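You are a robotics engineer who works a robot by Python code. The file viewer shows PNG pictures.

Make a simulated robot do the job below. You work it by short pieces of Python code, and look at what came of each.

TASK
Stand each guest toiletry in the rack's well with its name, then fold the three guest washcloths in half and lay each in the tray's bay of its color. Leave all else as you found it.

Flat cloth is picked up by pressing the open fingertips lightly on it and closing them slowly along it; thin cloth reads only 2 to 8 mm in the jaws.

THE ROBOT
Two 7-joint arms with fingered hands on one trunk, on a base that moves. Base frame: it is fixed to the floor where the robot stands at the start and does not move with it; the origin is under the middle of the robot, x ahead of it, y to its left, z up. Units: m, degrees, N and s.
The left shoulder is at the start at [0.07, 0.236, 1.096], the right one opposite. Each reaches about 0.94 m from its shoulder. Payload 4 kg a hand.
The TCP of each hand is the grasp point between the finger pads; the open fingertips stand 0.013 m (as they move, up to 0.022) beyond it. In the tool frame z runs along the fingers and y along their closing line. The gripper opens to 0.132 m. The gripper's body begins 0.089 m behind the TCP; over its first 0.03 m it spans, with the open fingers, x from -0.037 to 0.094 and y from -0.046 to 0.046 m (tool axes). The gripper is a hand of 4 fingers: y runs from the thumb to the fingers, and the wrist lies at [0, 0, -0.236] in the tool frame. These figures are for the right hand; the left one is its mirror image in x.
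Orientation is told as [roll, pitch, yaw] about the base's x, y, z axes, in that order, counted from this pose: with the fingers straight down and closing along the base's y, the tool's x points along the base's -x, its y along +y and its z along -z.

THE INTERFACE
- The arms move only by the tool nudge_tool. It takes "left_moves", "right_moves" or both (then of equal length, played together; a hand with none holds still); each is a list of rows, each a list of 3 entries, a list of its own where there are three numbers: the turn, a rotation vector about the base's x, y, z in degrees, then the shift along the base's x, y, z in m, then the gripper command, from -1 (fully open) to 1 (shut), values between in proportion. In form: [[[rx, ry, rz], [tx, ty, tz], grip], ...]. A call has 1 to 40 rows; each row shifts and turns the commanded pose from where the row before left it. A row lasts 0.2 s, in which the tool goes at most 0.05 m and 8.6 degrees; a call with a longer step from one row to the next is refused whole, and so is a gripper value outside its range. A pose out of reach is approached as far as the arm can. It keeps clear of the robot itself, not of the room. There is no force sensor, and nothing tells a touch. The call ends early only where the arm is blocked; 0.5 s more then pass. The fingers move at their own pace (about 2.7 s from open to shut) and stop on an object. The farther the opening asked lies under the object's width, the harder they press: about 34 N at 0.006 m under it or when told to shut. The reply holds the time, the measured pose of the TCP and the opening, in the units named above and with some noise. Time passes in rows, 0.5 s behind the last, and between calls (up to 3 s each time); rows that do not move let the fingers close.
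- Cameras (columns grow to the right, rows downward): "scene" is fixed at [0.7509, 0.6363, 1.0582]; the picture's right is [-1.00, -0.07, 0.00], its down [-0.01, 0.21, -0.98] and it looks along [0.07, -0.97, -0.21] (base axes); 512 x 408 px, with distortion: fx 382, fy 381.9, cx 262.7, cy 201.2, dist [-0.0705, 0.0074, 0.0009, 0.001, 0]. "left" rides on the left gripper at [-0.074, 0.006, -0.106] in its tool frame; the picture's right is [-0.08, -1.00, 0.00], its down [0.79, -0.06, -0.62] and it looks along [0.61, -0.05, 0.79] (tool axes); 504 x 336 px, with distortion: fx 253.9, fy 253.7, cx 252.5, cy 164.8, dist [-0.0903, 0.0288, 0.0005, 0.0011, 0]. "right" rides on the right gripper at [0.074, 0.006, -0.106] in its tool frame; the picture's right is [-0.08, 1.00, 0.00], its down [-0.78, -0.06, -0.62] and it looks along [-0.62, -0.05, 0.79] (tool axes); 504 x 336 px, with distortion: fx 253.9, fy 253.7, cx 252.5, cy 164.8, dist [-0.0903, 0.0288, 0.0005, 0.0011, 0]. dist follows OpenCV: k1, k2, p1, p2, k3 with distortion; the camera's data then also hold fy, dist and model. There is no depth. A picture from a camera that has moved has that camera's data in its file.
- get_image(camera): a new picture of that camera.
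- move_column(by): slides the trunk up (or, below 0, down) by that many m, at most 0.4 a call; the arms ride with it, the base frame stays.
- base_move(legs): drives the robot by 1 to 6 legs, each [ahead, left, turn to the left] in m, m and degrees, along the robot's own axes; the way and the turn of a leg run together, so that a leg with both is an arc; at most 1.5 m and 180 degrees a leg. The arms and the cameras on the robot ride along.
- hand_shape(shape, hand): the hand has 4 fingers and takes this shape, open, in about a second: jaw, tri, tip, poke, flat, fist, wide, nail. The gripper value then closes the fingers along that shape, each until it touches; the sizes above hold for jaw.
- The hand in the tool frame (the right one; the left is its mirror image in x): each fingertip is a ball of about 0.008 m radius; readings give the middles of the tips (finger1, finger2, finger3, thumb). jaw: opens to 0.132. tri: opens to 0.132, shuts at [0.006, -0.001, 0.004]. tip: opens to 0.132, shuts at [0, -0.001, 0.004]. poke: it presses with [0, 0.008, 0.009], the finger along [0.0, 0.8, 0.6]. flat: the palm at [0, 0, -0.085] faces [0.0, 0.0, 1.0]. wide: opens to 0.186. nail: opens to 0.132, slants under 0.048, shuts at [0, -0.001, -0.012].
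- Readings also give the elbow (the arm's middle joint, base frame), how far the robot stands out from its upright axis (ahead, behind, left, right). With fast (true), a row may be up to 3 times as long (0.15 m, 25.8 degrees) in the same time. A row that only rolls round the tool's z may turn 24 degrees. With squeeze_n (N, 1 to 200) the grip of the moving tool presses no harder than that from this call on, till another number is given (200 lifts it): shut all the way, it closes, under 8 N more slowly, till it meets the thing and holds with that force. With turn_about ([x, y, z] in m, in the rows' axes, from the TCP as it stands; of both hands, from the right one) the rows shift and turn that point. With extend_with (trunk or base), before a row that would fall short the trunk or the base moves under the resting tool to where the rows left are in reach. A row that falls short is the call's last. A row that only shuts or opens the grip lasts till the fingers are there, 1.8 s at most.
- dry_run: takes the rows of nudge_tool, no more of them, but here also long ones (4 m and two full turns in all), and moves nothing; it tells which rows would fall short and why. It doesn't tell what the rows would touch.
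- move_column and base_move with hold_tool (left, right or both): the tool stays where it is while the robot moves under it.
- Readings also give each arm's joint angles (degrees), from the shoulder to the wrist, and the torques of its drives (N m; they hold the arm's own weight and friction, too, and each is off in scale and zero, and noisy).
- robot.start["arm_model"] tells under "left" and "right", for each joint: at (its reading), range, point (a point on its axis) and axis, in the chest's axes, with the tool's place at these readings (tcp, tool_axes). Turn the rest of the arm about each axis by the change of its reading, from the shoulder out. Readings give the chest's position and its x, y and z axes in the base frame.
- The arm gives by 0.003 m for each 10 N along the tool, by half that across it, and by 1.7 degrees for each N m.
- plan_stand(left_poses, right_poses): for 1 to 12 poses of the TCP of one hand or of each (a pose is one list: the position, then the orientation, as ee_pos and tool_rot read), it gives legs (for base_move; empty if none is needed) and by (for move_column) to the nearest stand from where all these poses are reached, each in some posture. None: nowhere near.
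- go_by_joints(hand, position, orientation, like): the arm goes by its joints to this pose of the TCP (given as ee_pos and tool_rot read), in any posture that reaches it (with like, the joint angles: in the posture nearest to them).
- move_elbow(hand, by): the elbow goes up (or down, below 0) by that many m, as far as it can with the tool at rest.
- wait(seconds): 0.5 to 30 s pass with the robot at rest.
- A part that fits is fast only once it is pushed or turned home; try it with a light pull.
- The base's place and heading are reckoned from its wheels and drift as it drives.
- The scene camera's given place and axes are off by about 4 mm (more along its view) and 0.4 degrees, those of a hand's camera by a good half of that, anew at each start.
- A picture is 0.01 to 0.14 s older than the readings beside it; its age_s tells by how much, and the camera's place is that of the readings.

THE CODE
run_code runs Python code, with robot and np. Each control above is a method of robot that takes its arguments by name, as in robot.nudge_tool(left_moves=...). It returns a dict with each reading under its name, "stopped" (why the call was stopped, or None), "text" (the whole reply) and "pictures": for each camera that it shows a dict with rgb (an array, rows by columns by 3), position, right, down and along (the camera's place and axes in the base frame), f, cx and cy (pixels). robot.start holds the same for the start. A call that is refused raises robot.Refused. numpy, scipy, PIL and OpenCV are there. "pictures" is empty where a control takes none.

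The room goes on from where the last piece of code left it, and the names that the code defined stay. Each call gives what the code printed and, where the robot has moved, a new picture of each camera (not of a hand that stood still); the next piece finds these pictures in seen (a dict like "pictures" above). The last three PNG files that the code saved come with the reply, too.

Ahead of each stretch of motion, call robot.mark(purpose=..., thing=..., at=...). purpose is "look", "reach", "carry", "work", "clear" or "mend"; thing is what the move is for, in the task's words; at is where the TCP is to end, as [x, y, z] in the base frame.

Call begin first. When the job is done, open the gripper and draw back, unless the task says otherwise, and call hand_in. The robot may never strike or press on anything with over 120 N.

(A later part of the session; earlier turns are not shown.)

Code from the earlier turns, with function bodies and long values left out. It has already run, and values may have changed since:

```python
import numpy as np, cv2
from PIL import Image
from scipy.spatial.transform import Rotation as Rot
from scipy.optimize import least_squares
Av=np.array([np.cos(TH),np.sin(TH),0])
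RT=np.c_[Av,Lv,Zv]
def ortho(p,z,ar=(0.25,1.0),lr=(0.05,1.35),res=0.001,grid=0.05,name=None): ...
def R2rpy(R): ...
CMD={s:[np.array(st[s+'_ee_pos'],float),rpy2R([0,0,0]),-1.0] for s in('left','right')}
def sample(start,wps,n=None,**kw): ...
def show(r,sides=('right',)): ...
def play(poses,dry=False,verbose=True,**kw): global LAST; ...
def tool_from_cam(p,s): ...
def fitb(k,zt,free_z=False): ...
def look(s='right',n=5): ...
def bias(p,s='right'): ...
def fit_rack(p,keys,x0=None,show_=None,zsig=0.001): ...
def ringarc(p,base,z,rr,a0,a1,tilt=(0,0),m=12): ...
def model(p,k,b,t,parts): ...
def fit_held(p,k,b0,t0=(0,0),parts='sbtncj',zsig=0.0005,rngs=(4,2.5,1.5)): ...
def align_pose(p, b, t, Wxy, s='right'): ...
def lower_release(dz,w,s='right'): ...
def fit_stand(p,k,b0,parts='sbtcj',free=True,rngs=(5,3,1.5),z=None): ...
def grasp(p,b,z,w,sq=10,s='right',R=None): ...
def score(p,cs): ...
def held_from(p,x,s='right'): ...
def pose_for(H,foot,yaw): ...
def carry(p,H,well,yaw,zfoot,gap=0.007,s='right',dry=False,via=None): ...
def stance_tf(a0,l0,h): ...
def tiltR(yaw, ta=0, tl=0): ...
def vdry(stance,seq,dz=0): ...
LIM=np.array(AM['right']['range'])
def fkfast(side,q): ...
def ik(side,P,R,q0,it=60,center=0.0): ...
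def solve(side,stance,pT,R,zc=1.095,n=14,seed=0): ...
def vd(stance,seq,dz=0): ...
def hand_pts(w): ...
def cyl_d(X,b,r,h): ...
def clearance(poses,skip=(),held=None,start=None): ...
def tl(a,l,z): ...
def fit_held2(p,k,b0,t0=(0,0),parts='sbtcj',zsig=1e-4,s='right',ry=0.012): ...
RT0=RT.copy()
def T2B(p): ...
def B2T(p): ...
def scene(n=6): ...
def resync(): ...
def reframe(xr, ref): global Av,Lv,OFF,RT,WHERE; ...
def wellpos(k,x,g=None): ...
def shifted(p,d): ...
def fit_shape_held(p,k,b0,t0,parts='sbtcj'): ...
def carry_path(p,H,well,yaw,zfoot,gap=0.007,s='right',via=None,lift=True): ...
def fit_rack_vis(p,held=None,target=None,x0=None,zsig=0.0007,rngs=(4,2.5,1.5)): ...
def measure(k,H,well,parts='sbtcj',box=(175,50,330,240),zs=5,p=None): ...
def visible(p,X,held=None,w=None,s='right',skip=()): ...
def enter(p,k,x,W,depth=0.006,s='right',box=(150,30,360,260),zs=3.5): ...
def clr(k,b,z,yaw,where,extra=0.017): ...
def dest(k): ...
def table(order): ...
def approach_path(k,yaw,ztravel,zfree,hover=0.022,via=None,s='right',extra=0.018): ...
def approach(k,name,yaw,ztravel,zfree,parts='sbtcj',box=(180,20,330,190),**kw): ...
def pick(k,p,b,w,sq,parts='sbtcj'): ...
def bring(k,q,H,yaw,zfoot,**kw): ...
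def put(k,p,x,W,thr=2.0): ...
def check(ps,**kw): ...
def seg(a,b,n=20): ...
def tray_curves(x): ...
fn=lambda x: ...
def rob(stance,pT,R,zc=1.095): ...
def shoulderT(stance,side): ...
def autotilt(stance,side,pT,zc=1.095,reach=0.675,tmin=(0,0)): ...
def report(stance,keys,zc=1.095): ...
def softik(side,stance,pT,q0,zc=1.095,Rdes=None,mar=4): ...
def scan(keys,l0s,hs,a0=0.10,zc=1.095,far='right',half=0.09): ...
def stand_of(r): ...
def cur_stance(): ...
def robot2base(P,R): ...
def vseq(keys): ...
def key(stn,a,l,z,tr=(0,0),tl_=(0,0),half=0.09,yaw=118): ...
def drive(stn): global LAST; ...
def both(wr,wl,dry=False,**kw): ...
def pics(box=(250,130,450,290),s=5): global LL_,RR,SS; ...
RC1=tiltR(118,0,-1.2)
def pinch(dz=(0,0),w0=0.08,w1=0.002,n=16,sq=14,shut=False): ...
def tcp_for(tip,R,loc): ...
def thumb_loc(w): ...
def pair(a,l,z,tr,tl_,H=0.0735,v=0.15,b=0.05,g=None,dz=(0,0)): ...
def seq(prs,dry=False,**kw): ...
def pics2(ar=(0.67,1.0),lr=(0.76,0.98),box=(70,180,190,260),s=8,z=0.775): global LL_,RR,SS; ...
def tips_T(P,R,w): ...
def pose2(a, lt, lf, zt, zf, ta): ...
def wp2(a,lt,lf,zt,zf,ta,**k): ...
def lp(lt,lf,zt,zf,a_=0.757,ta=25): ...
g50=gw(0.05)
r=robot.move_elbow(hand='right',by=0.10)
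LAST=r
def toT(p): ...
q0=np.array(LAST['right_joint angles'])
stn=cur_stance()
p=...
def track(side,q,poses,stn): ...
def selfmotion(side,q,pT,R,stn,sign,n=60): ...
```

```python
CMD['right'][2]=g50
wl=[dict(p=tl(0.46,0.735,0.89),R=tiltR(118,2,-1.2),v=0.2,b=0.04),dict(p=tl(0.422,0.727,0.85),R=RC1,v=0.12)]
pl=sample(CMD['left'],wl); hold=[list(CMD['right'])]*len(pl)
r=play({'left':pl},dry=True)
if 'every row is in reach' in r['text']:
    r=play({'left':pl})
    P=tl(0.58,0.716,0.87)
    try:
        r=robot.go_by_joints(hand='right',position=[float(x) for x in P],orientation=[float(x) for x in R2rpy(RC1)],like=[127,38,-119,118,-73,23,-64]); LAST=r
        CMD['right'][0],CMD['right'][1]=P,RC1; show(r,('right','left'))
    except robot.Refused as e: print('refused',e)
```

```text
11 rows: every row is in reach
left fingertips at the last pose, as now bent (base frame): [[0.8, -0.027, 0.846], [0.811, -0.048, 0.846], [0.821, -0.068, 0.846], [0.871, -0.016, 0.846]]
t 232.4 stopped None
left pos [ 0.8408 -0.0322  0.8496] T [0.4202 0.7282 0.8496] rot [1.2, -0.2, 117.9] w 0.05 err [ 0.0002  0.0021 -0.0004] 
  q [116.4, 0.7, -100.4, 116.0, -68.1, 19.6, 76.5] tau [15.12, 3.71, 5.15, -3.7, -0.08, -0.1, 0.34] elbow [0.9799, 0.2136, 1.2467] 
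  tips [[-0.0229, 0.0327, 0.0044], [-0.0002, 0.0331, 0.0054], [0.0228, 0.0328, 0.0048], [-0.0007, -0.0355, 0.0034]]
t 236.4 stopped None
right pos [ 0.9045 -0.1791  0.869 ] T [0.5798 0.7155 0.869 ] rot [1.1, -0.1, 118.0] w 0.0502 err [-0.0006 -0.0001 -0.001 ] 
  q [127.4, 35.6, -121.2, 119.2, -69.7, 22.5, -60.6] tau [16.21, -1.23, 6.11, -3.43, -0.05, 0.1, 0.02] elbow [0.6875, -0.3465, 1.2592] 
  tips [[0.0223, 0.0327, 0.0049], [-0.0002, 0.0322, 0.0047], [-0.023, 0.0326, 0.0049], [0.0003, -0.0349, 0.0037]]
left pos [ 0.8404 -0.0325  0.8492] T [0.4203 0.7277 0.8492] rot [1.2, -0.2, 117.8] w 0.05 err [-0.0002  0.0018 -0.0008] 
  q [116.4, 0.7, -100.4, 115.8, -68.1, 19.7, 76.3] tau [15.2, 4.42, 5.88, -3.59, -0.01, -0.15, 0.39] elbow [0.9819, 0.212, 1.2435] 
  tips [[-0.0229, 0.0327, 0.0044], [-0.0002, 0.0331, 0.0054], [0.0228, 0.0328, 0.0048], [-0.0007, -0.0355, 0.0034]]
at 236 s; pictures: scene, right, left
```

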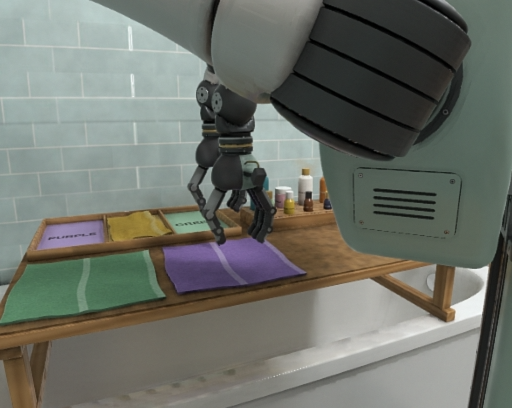

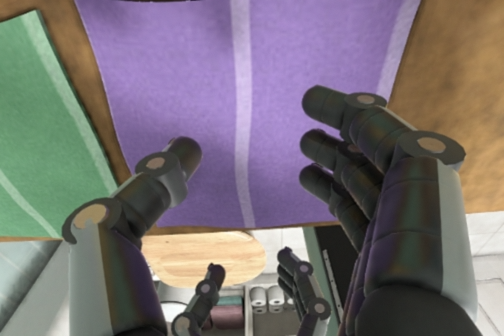

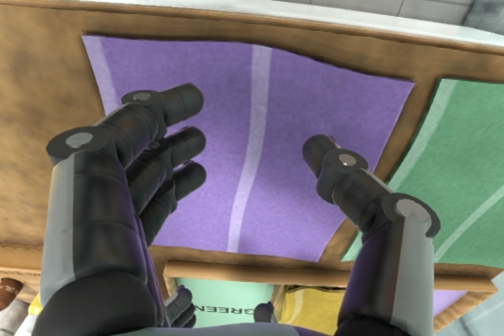

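```python
R20=look('right',6);L20=look('left',6)
a=ortho(R20,0.766,(0.36,0.68),(0.57,0.88),0.0005,0.025); b=ortho(L20,0.766,(0.36,0.68),(0.57,0.88),0.0005,0.025)
Image.fromarray(np.hstack([a,b])).save('o.png')
for sd,p in(('right',R20),('left',L20)): print(sd,B2T(tool_from_cam(p,sd)[0]))
def solve_tilt(side,stn,pT,q0,yaw=118,wta=1.0,wtl=0.35,tl0=0,q4min=28,q2min=-17):
    lo=LIM[:,0]+6;hi=LIM[:,1]-6;lo[3]=q4min;lo[2]=-136;lo[1]=q2min
    def f(x):
        P,Rr=rob(stn,pT,RT0@RT.T@tiltR(yaw,x[7],x[8])); p,r_,_,_=fkfast(side,x[:7])
        d=tiltR(yaw,x[7],x[8])[:,2]
        return np.r_[(p-P)*1000,Rot.from_matrix(r_@Rr.T).as_rotvec()*200,np.degrees(np.arcsin(d@Av))*wta*0.02,(x[8]-tl0)*wtl*0.02,(x[:7]-q0)*0.0005]
    s=least_squares(f,np.r_[np.clip(q0,lo+.1,hi-.1),20,10],bounds=(np.r_[lo,-10,-20],np.r_[hi,65,70]),x_scale=20,max_nfev=80)
    return s.x[7:].round(0),round(float(np.linalg.norm(s.fun[:3])),1),s.x[:7].round(0)
qr=np.array([104,6,-127,35,-59,22,-105.]);ql=np.array([107,-12,-120,43,-49,31,31.])
for stn in[(0.108,0.561,40.5),(0.11,0.575,44),(0.11,0.575,48)]:
    print(stn)
    for pr_,pl_ in(([0.87,1.07,0.875],[0.72,1.115,0.855]),([0.885,0.99,0.805],[0.73,0.99,0.795])):
        print('   R',solve_tilt('right',stn,pr_,qr),'L',solve_tilt('left',stn,pl_,ql,q4min=22))
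```

```text
right [0.5813 0.7148 0.8697]
left [0.4225 0.7287 0.8484]
(0.108, 0.561, 40.5)
   R (array([16., 50.]), 0.0, array([  93.,   10., -119.,   28.,  -21.,   28.,  -91.])) L (array([23., 29.]), 0.0, array([  98.,  -16., -128.,   24.,  -59.,   11.,   10.]))
   R (array([ 9., 36.]), 0.0, array([  93.,   12., -130.,   28.,  -25.,   37.,  -89.])) L (array([20.,  5.]), 0.0, array([  97.,  -17., -129.,   30.,  -52.,   28.,   22.]))
(0.11, 0.575, 44)
   R (array([12., 40.]), 0.0, array([  97.,   12., -122.,   28.,  -32.,   32.,  -93.])) L (array([26., 22.]), 0.0, array([  99.,  -17., -129.,   27.,  -54.,   17.,   13.]))
   R (array([ 7., 30.]), 0.0, array([  94.,   15., -128.,   28.,  -38.,   38.,  -97.])) L (array([24., -2.]), 0.0, array([  97.,  -17., -129.,   34.,  -43.,   32.,   27.]))
(0.11, 0.575, 48)
   R (array([ 8., 36.]), 0.0, array([  99.,   15., -127.,   28.,  -34.,   37.,  -91.])) L (array([31., 24.]), 0.0, array([  98.,  -17., -118.,   29.,  -52.,    6.,    8.]))
   R (array([ 5., 26.]), 0.0, array([  95.,   19., -130.,   28.,  -42.,   40.,  -99.])) L (array([29., -4.]), 0.0, array([  96.,  -17., -124.,   36.,  -39.,   27.,   25.]))
at 236 s; pictures: o.png
```

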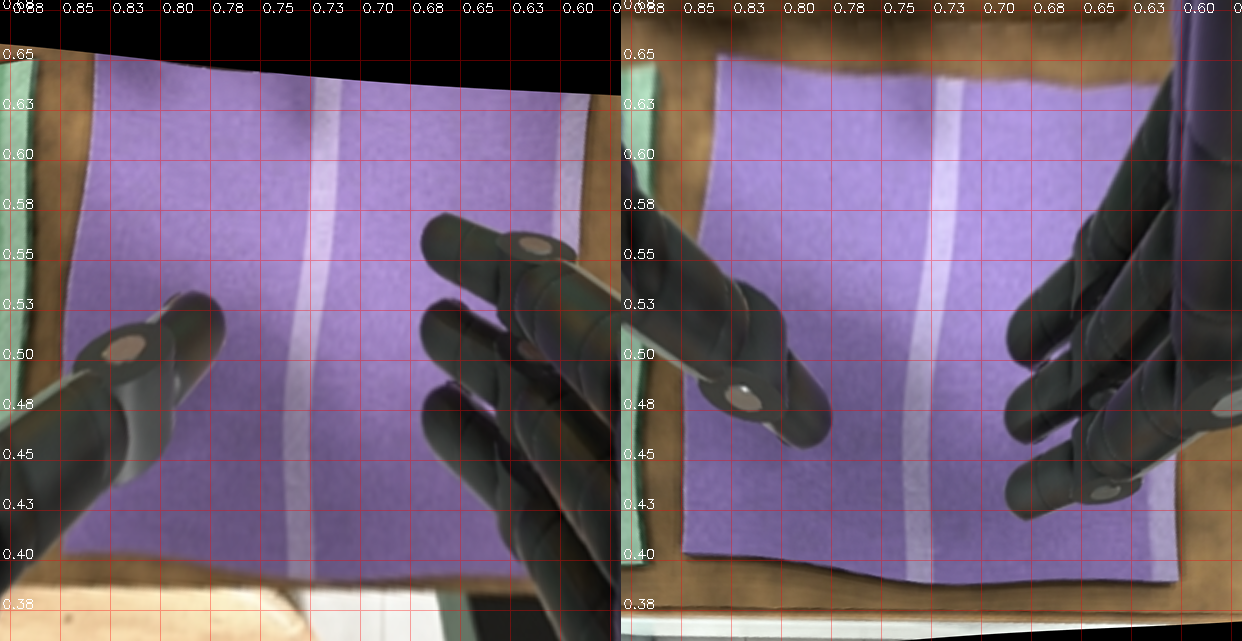

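```python
RC2=tiltR(115,0,-1.2)
print('free tau',LAST['right_joint torques'],LAST['left_joint torques'])
wr=[dict(p=tl(0.582,0.715,0.79),R=RC2,v=0.1,b=0.005),dict(p=tl(0.582,0.715,0.7735),R=RC2,v=0.03)]
wl=[dict(p=tl(0.424,0.7255,0.79),R=RC2,v=0.1,b=0.005),dict(p=tl(0.424,0.7255,0.773),R=RC2,v=0.03)]
r=both(wr,wl)
pics2((0.36,0.68),(0.60,0.85),(150,200,320,310),6,0.766)
```

```text
free tau [16.21, -1.23, 6.11, -3.43, -0.05, 0.1, 0.02] [15.2, 4.42, 5.88, -3.59, -0.01, -0.15, 0.39]
t 238.3 stopped None
right pos [ 0.9037 -0.1805  0.7774] T [0.5807 0.7141 0.7774] rot [1.2, 0.1, 115.0] w 0.0502 err [-0.0014  0.0007  0.0039] 
  q [116.5, 34.1, -125.9, 117.6, -63.4, 10.6, -58.0] tau [14.86, -1.21, 4.88, -1.36, 0.82, 0.16, 0.01] elbow [0.7146, -0.3493, 1.2141] 
  tips [[0.0223, 0.0327, 0.0049], [-0.0002, 0.0322, 0.0047], [-0.023, 0.0326, 0.0049], [0.0005, -0.034, 0.0047]]
left pos [ 0.8384 -0.0362  0.776 ] T [0.4226 0.7242 0.776 ] rot [1.3, 0.1, 114.9] w 0.0502 err [-0.0018  0.0006  0.003 ] 
  q [109.4, -2.7, -108.0, 114.0, -63.8, 10.4, 72.9] tau [12.98, 2.36, 3.89, -2.5, 0.61, -0.06, 0.33] elbow [0.9877, 0.1899, 1.2007] 
  tips [[-0.0229, 0.0327, 0.0044], [-0.0001, 0.0313, 0.0046], [0.0228, 0.0328, 0.0048], [-0.0007, -0.0355, 0.0034]]
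right [0.5829 0.7154 0.7778]
left [0.4246 0.7259 0.7761]
at 238 s; pictures: scene, right, left, o.png, s.png, h.png
```

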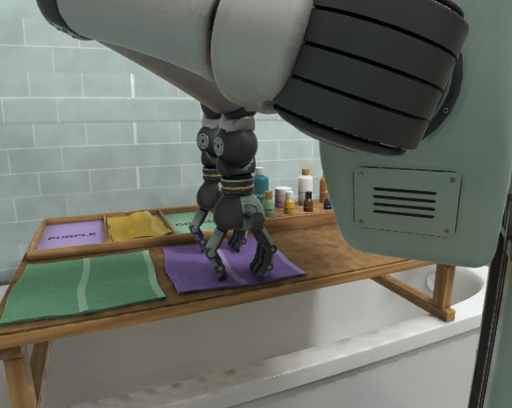

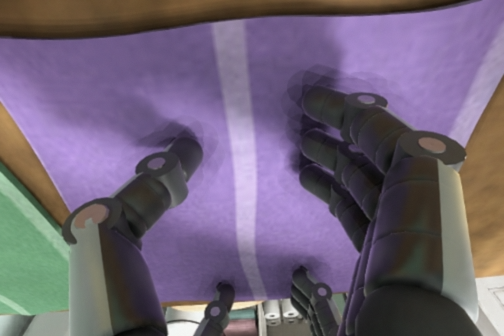

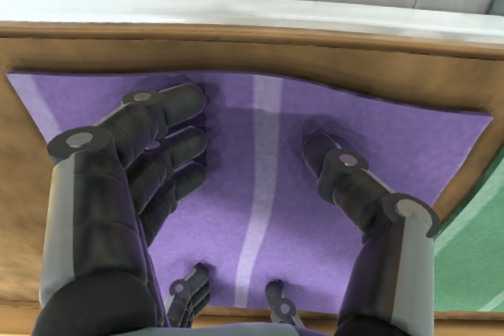

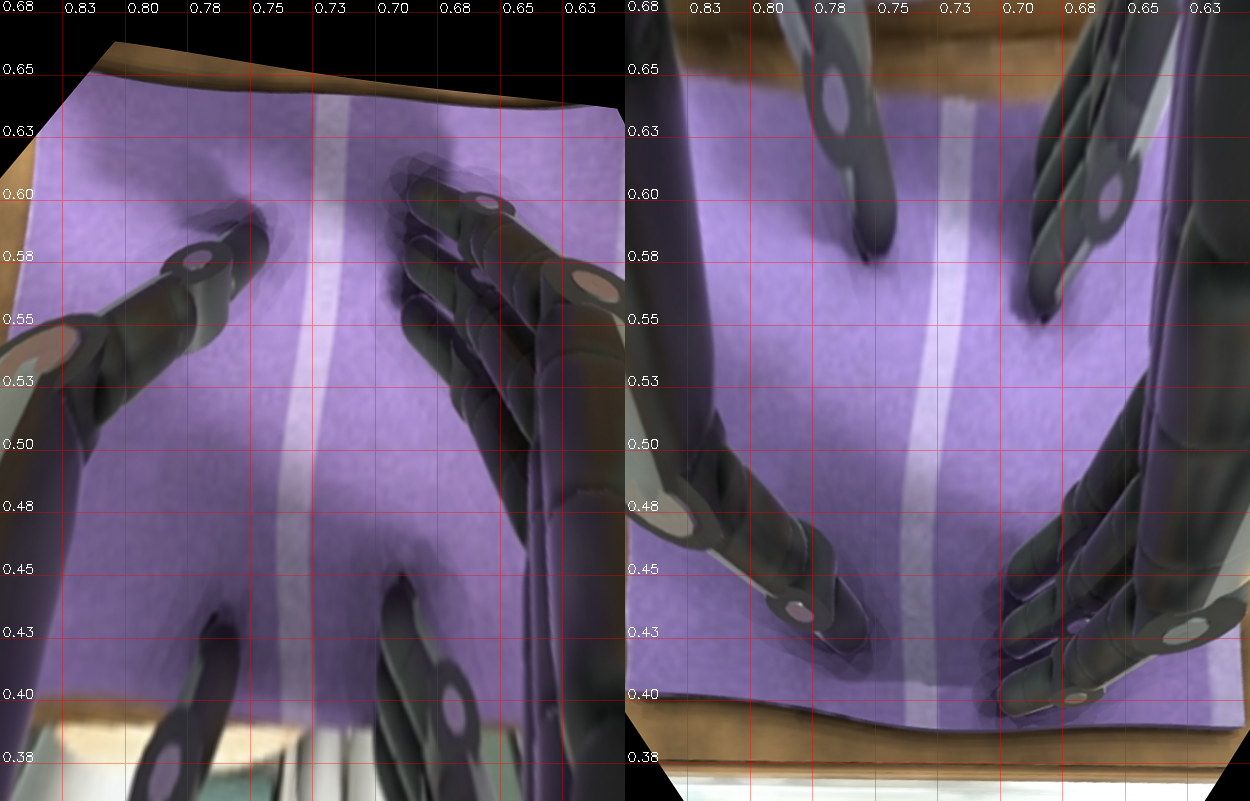

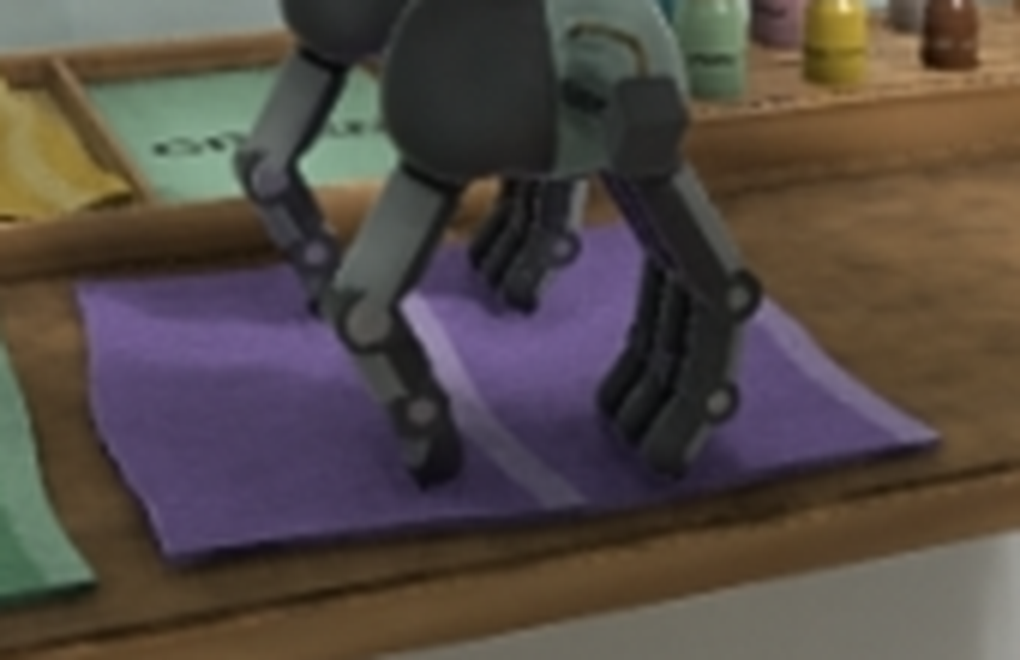

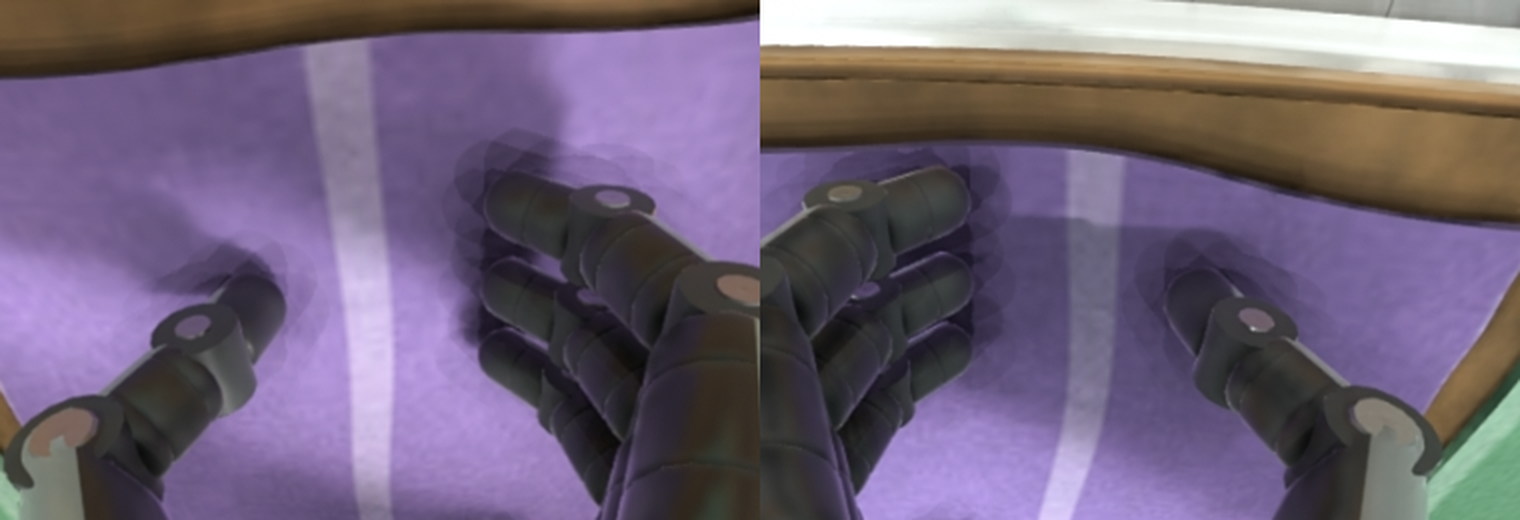

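```python
robot.mark(purpose='work',thing='purple washcloth',at=[float(x) for x in tl(0.582,0.72,0.92)])
r=pinch(dz=(0,0),w0=0.05,w1=0.002,n=11,sq=14)
pics((150,190,320,310),6)
```

```text
t 241.6 stopped None
right pos [ 0.9047 -0.1802  0.777 ] T [0.5809 0.7151 0.777 ] rot [1.4, 0.1, 115.1] w 0.0141 err [-0.0004  0.001   0.0035] 
  q [116.3, 33.9, -126.0, 117.4, -63.5, 10.9, -58.0] tau [16.62, -0.5, 5.48, -2.32, 0.86, -0.53, 0.07] elbow [0.7183, -0.3467, 1.2142] 
  tips [[0.0228, 0.012, 0.0024], [0.0001, 0.0152, 0.0038], [-0.0232, 0.0114, 0.0037], [-0.0001, -0.007, 0.0008]]
left pos [ 0.837  -0.0362  0.7765] T [0.422  0.7229 0.7765] rot [1.8, 0.1, 114.8] w 0.0109 err [-0.0032  0.0006  0.0035] 
  q [109.2, -2.5, -108.0, 114.0, -63.5, 10.4, 72.8] tau [14.37, 4.46, 2.34, -2.5, -0.86, -0.23, 0.26] elbow [0.9876, 0.1924, 1.2024] 
  tips [[-0.0231, 0.0107, 0.0041], [0.0001, 0.0149, 0.0051], [0.0234, 0.0087, 0.0023], [-0.0004, -0.008, 0.001]]
right [0.5817 0.7136 0.7772]
left [0.4243 0.7236 0.7759]
at 242 s; pictures: scene, right, left, s.png, r.png, l.png
```

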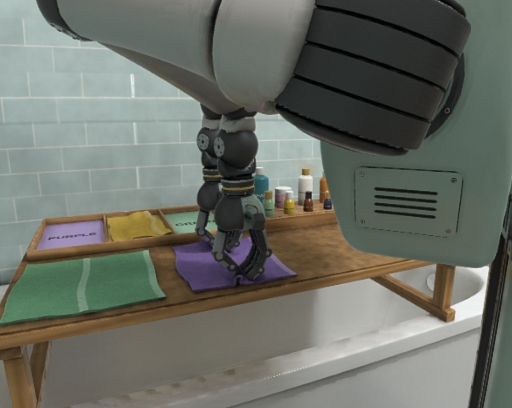

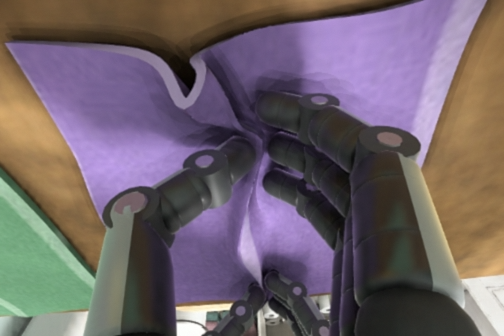

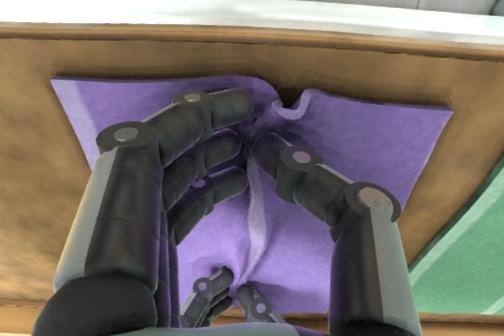

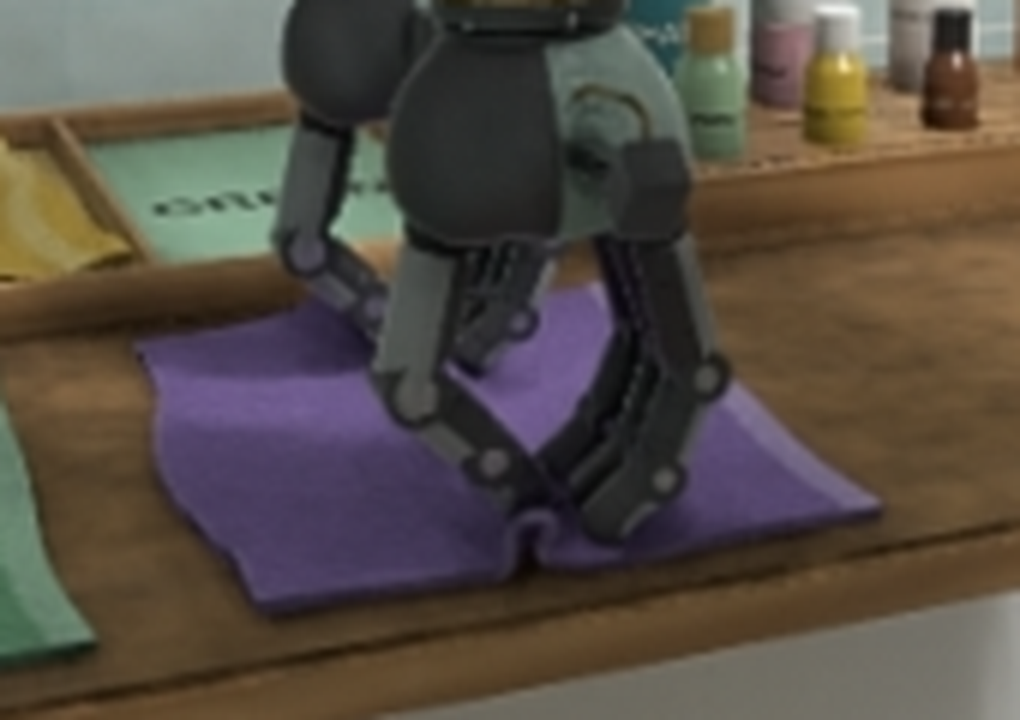

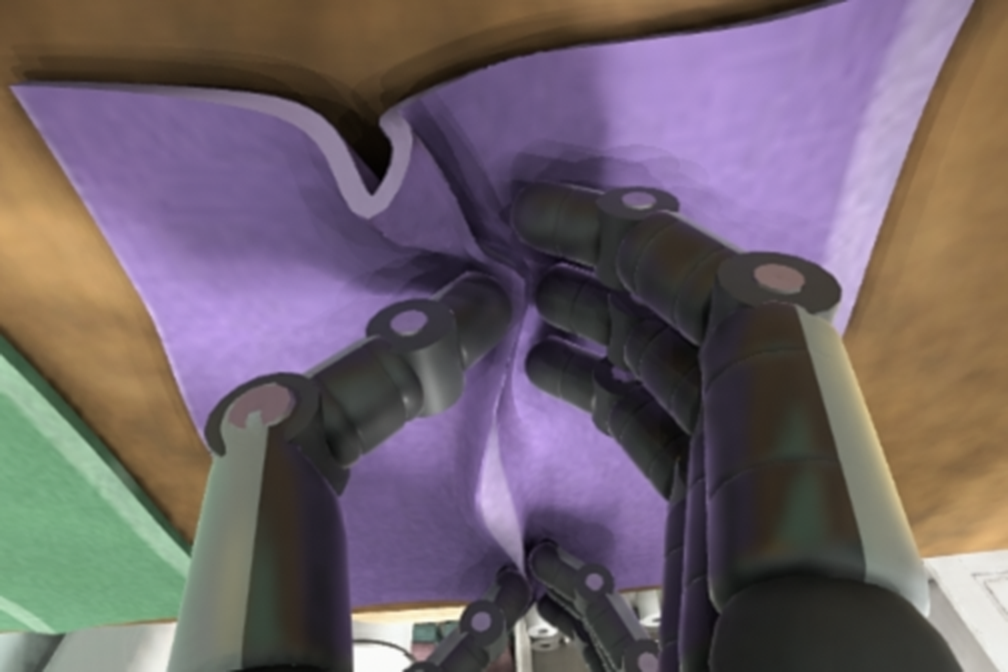

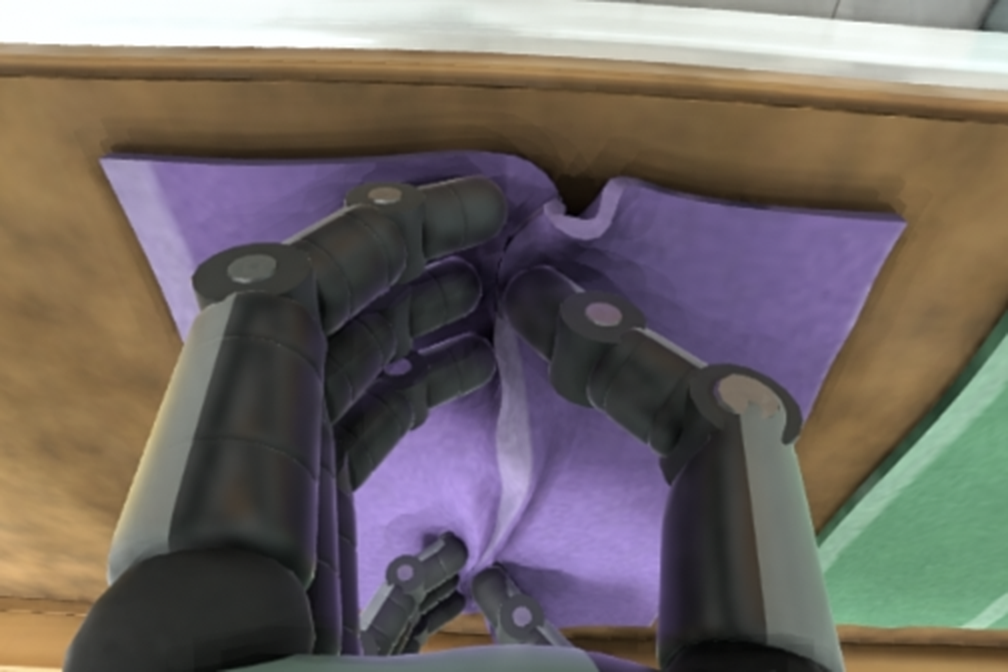

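```python
def enh(im,box,s=7,gam=0.6):
    x=im[box[1]:box[3],box[0]:box[2]].astype(float)/255; x=(x/np.percentile(x,99.5)).clip(0,1)**gam
    return cv2.resize((x*255).astype(np.uint8),None,fx=s,fy=s,interpolation=cv2.INTER_CUBIC)
Rz_=look('right',10);Lz_=look('left',10)
Image.fromarray(np.hstack([enh(Rz_['rgb'],(205,90,305,300),5),enh(Lz_['rgb'],(205,90,305,300),5)])).save('h.png')
a=ortho(Rz_,0.766,(0.36,0.68),(0.57,0.88),0.0005,0.025); b=ortho(Lz_,0.766,(0.36,0.68),(0.57,0.88),0.0005,0.025)
Image.fromarray(np.hstack([a,b])).save('o.png')
```

```text
at 242 s; pictures: h.png, o.png
```

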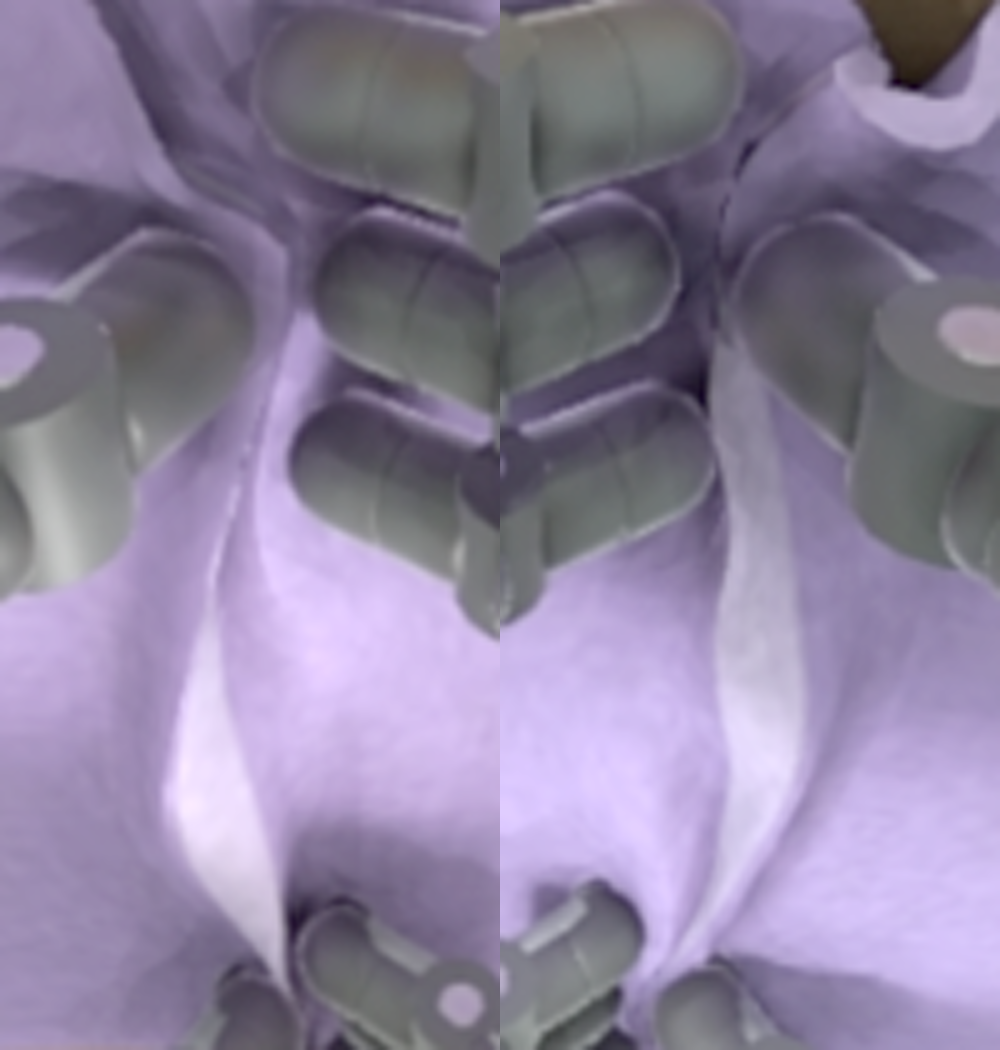

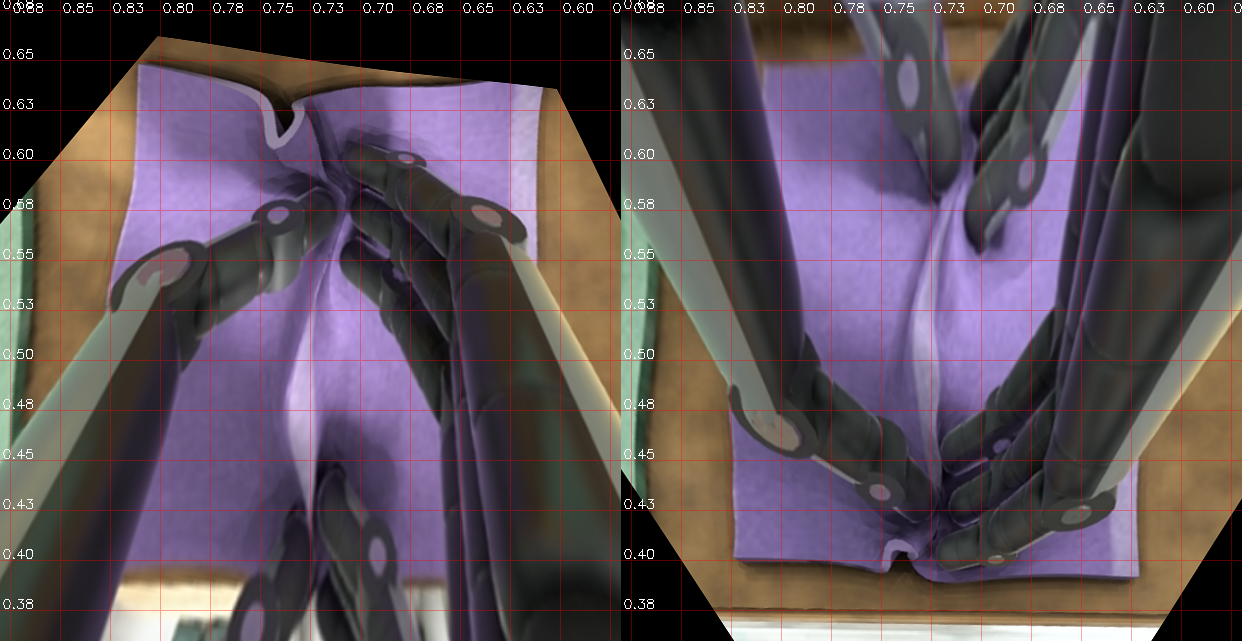

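```python
r=both([dict(p=tl(0.582,0.715,0.815),v=0.03)],[dict(p=tl(0.424,0.7255,0.815),v=0.03)])
pics((150,190,320,310),6)
```

```text
t 243.7 stopped None
right pos [ 0.9066 -0.1798  0.8148] T [0.5814 0.717  0.8148] rot [1.3, 0.1, 115.2] w 0.0059 err [ 0.0015  0.0014 -0.0002] 
  q [120.6, 35.0, -123.5, 118.4, -66.5, 15.5, -57.9] tau [17.97, -0.28, 5.72, -3.36, -0.47, -0.58, 0.09] elbow [0.7007, -0.345, 1.2339] 
  tips [[0.0223, 0.0057, 0.0027], [-0.0001, 0.0146, 0.0061], [-0.024, 0.0094, 0.0041], [0.0004, -0.0068, 0.0018]]
left pos [ 0.8401 -0.0359  0.8152] T [0.4232 0.7258 0.8152] rot [1.4, -0.1, 114.8] w 0.0042 err [-0.0001  0.0009  0.0002] 
  q [113.0, -0.8, -103.7, 115.3, -66.2, 15.1, 73.4] tau [14.63, 3.43, 4.82, -2.41, -0.38, 0.6, 0.28] elbow [0.985, 0.201, 1.2226] 
  tips [[-0.0228, 0.0069, 0.0037], [0.0001, 0.013, 0.006], [0.0236, 0.0069, 0.0037], [0.0002, -0.0078, 0.0021]]
right [0.5818 0.7162 0.815 ]
left [0.4236 0.726  0.8155]
at 244 s; pictures: scene, right, left, s.png, r.png, l.png
```

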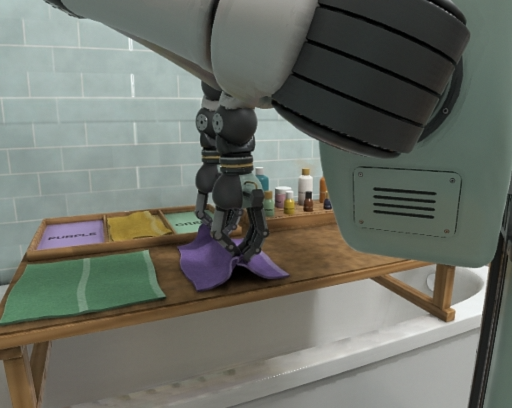

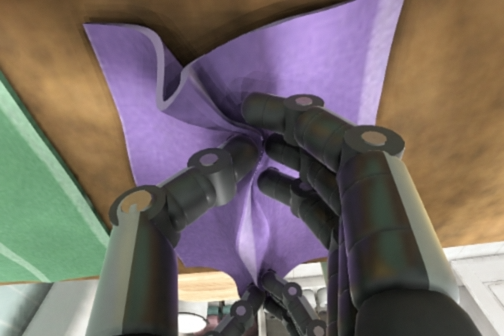

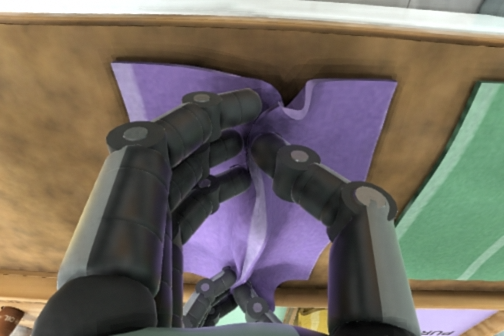

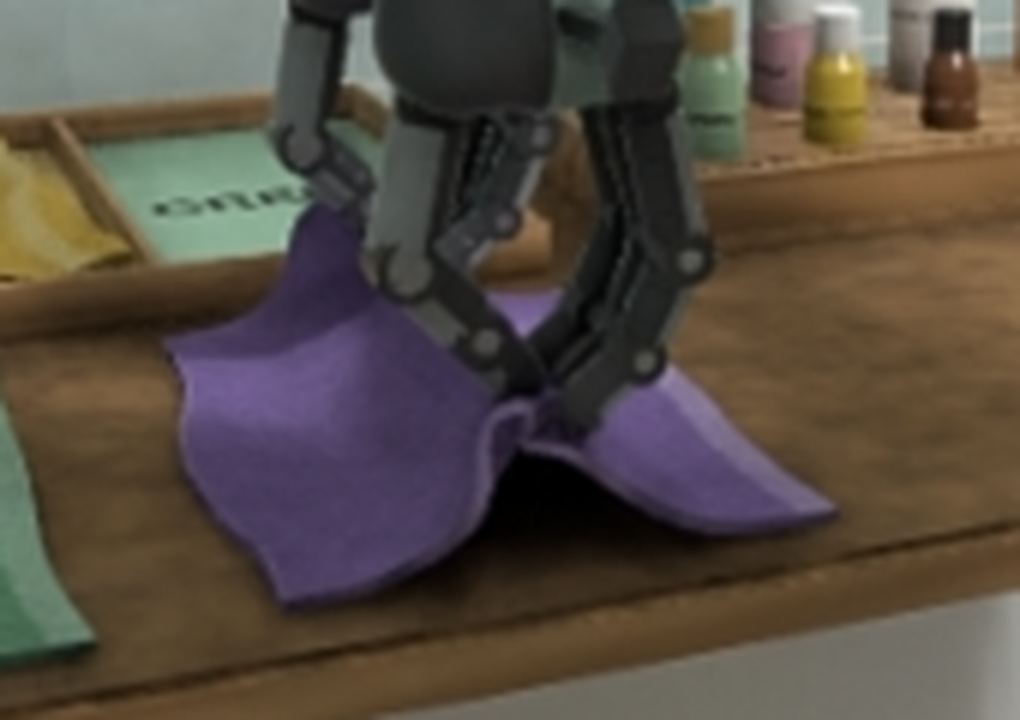

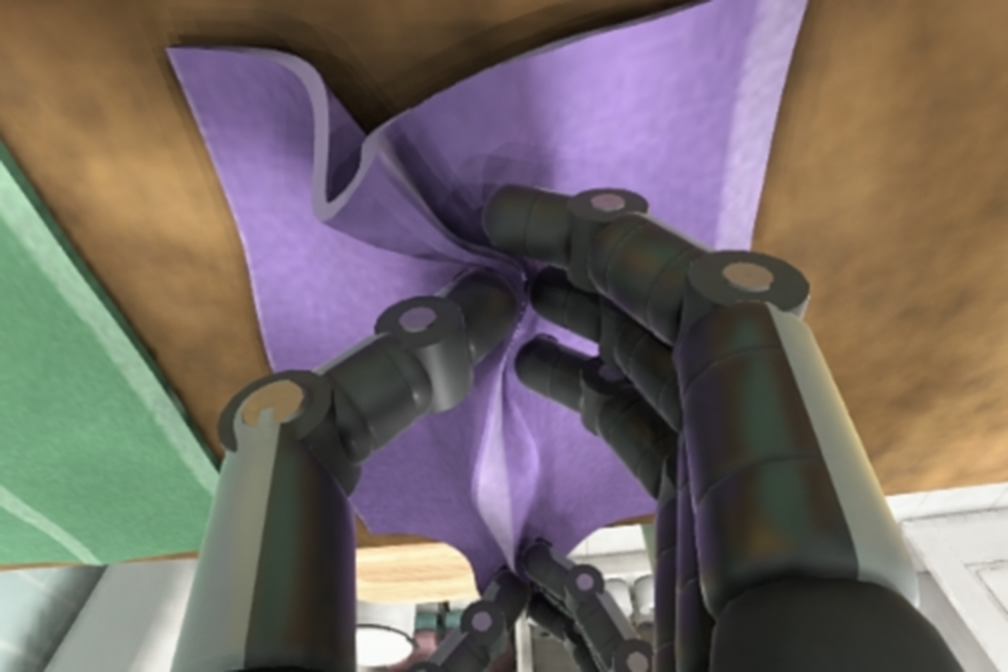

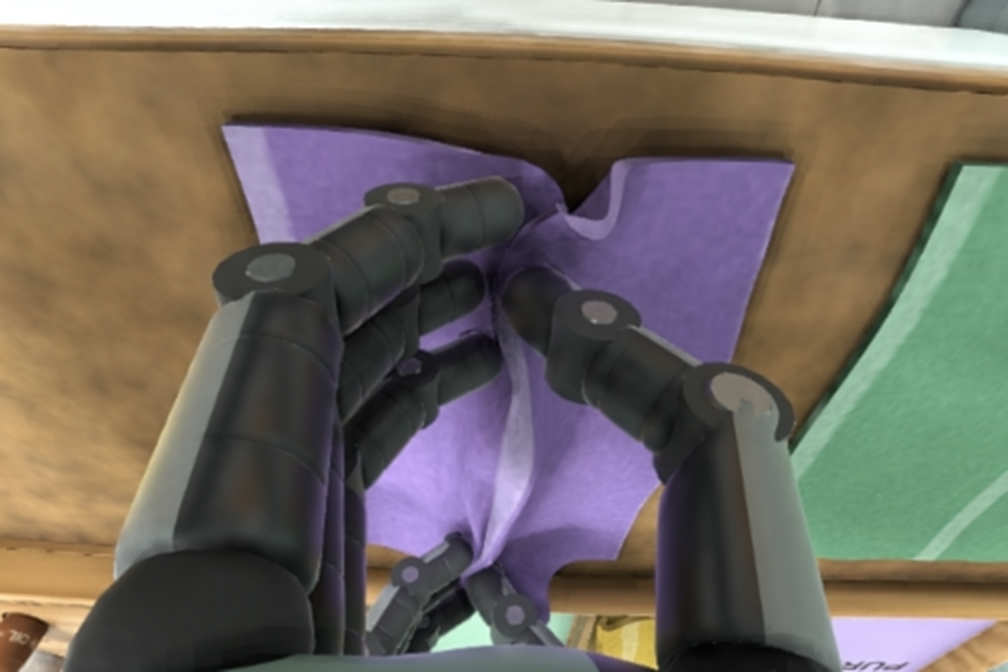

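```python
r=both([dict(p=tl(0.585,0.722,0.915),R=tiltR(117,0,0),v=0.06)],[dict(p=tl(0.428,0.727,0.915),R=tiltR(117,0,0),v=0.06)])
pics((150,160,320,310),6)
```

```text
t 246.0 stopped None
right pos [ 0.9126 -0.1798  0.9164] T [0.5843 0.7223 0.9164] rot [0.3, -0.3, 117.1] w 0.0022 err [-0.0001  0.0008  0.0014] 
  q [131.8, 35.8, -119.0, 116.8, -72.7, 28.2, -62.2] tau [16.31, -1.68, 5.81, -4.49, -0.25, -0.25, 0.08] elbow [0.669, -0.3405, 1.2835] 
  tips [[0.0234, 0.0042, 0.0038], [0.0002, 0.0137, 0.0056], [-0.0229, 0.0075, 0.0037], [-0.0002, -0.0059, 0.0017]]
left pos [ 0.8454 -0.0372  0.9172] T [0.4268 0.7299 0.9172] rot [0.3, 0.0, 117.0] w 0.0034 err [0.002  0.0024 0.0022] 
  q [126.3, 1.6, -98.1, 113.7, -67.4, 30.1, 74.4] tau [14.1, 5.74, 4.95, -4.6, -0.23, 0.26, 0.25] elbow [0.9526, 0.228, 1.2998] 
  tips [[-0.0231, 0.0027, 0.0031], [0.0001, 0.013, 0.006], [0.0231, 0.0061, 0.0041], [0.0002, -0.0078, 0.0021]]
right [0.5853 0.7219 0.9174]
left [0.4286 0.7291 0.9159]
at 247 s; pictures: scene, right, left, s.png, r.png, l.png
```

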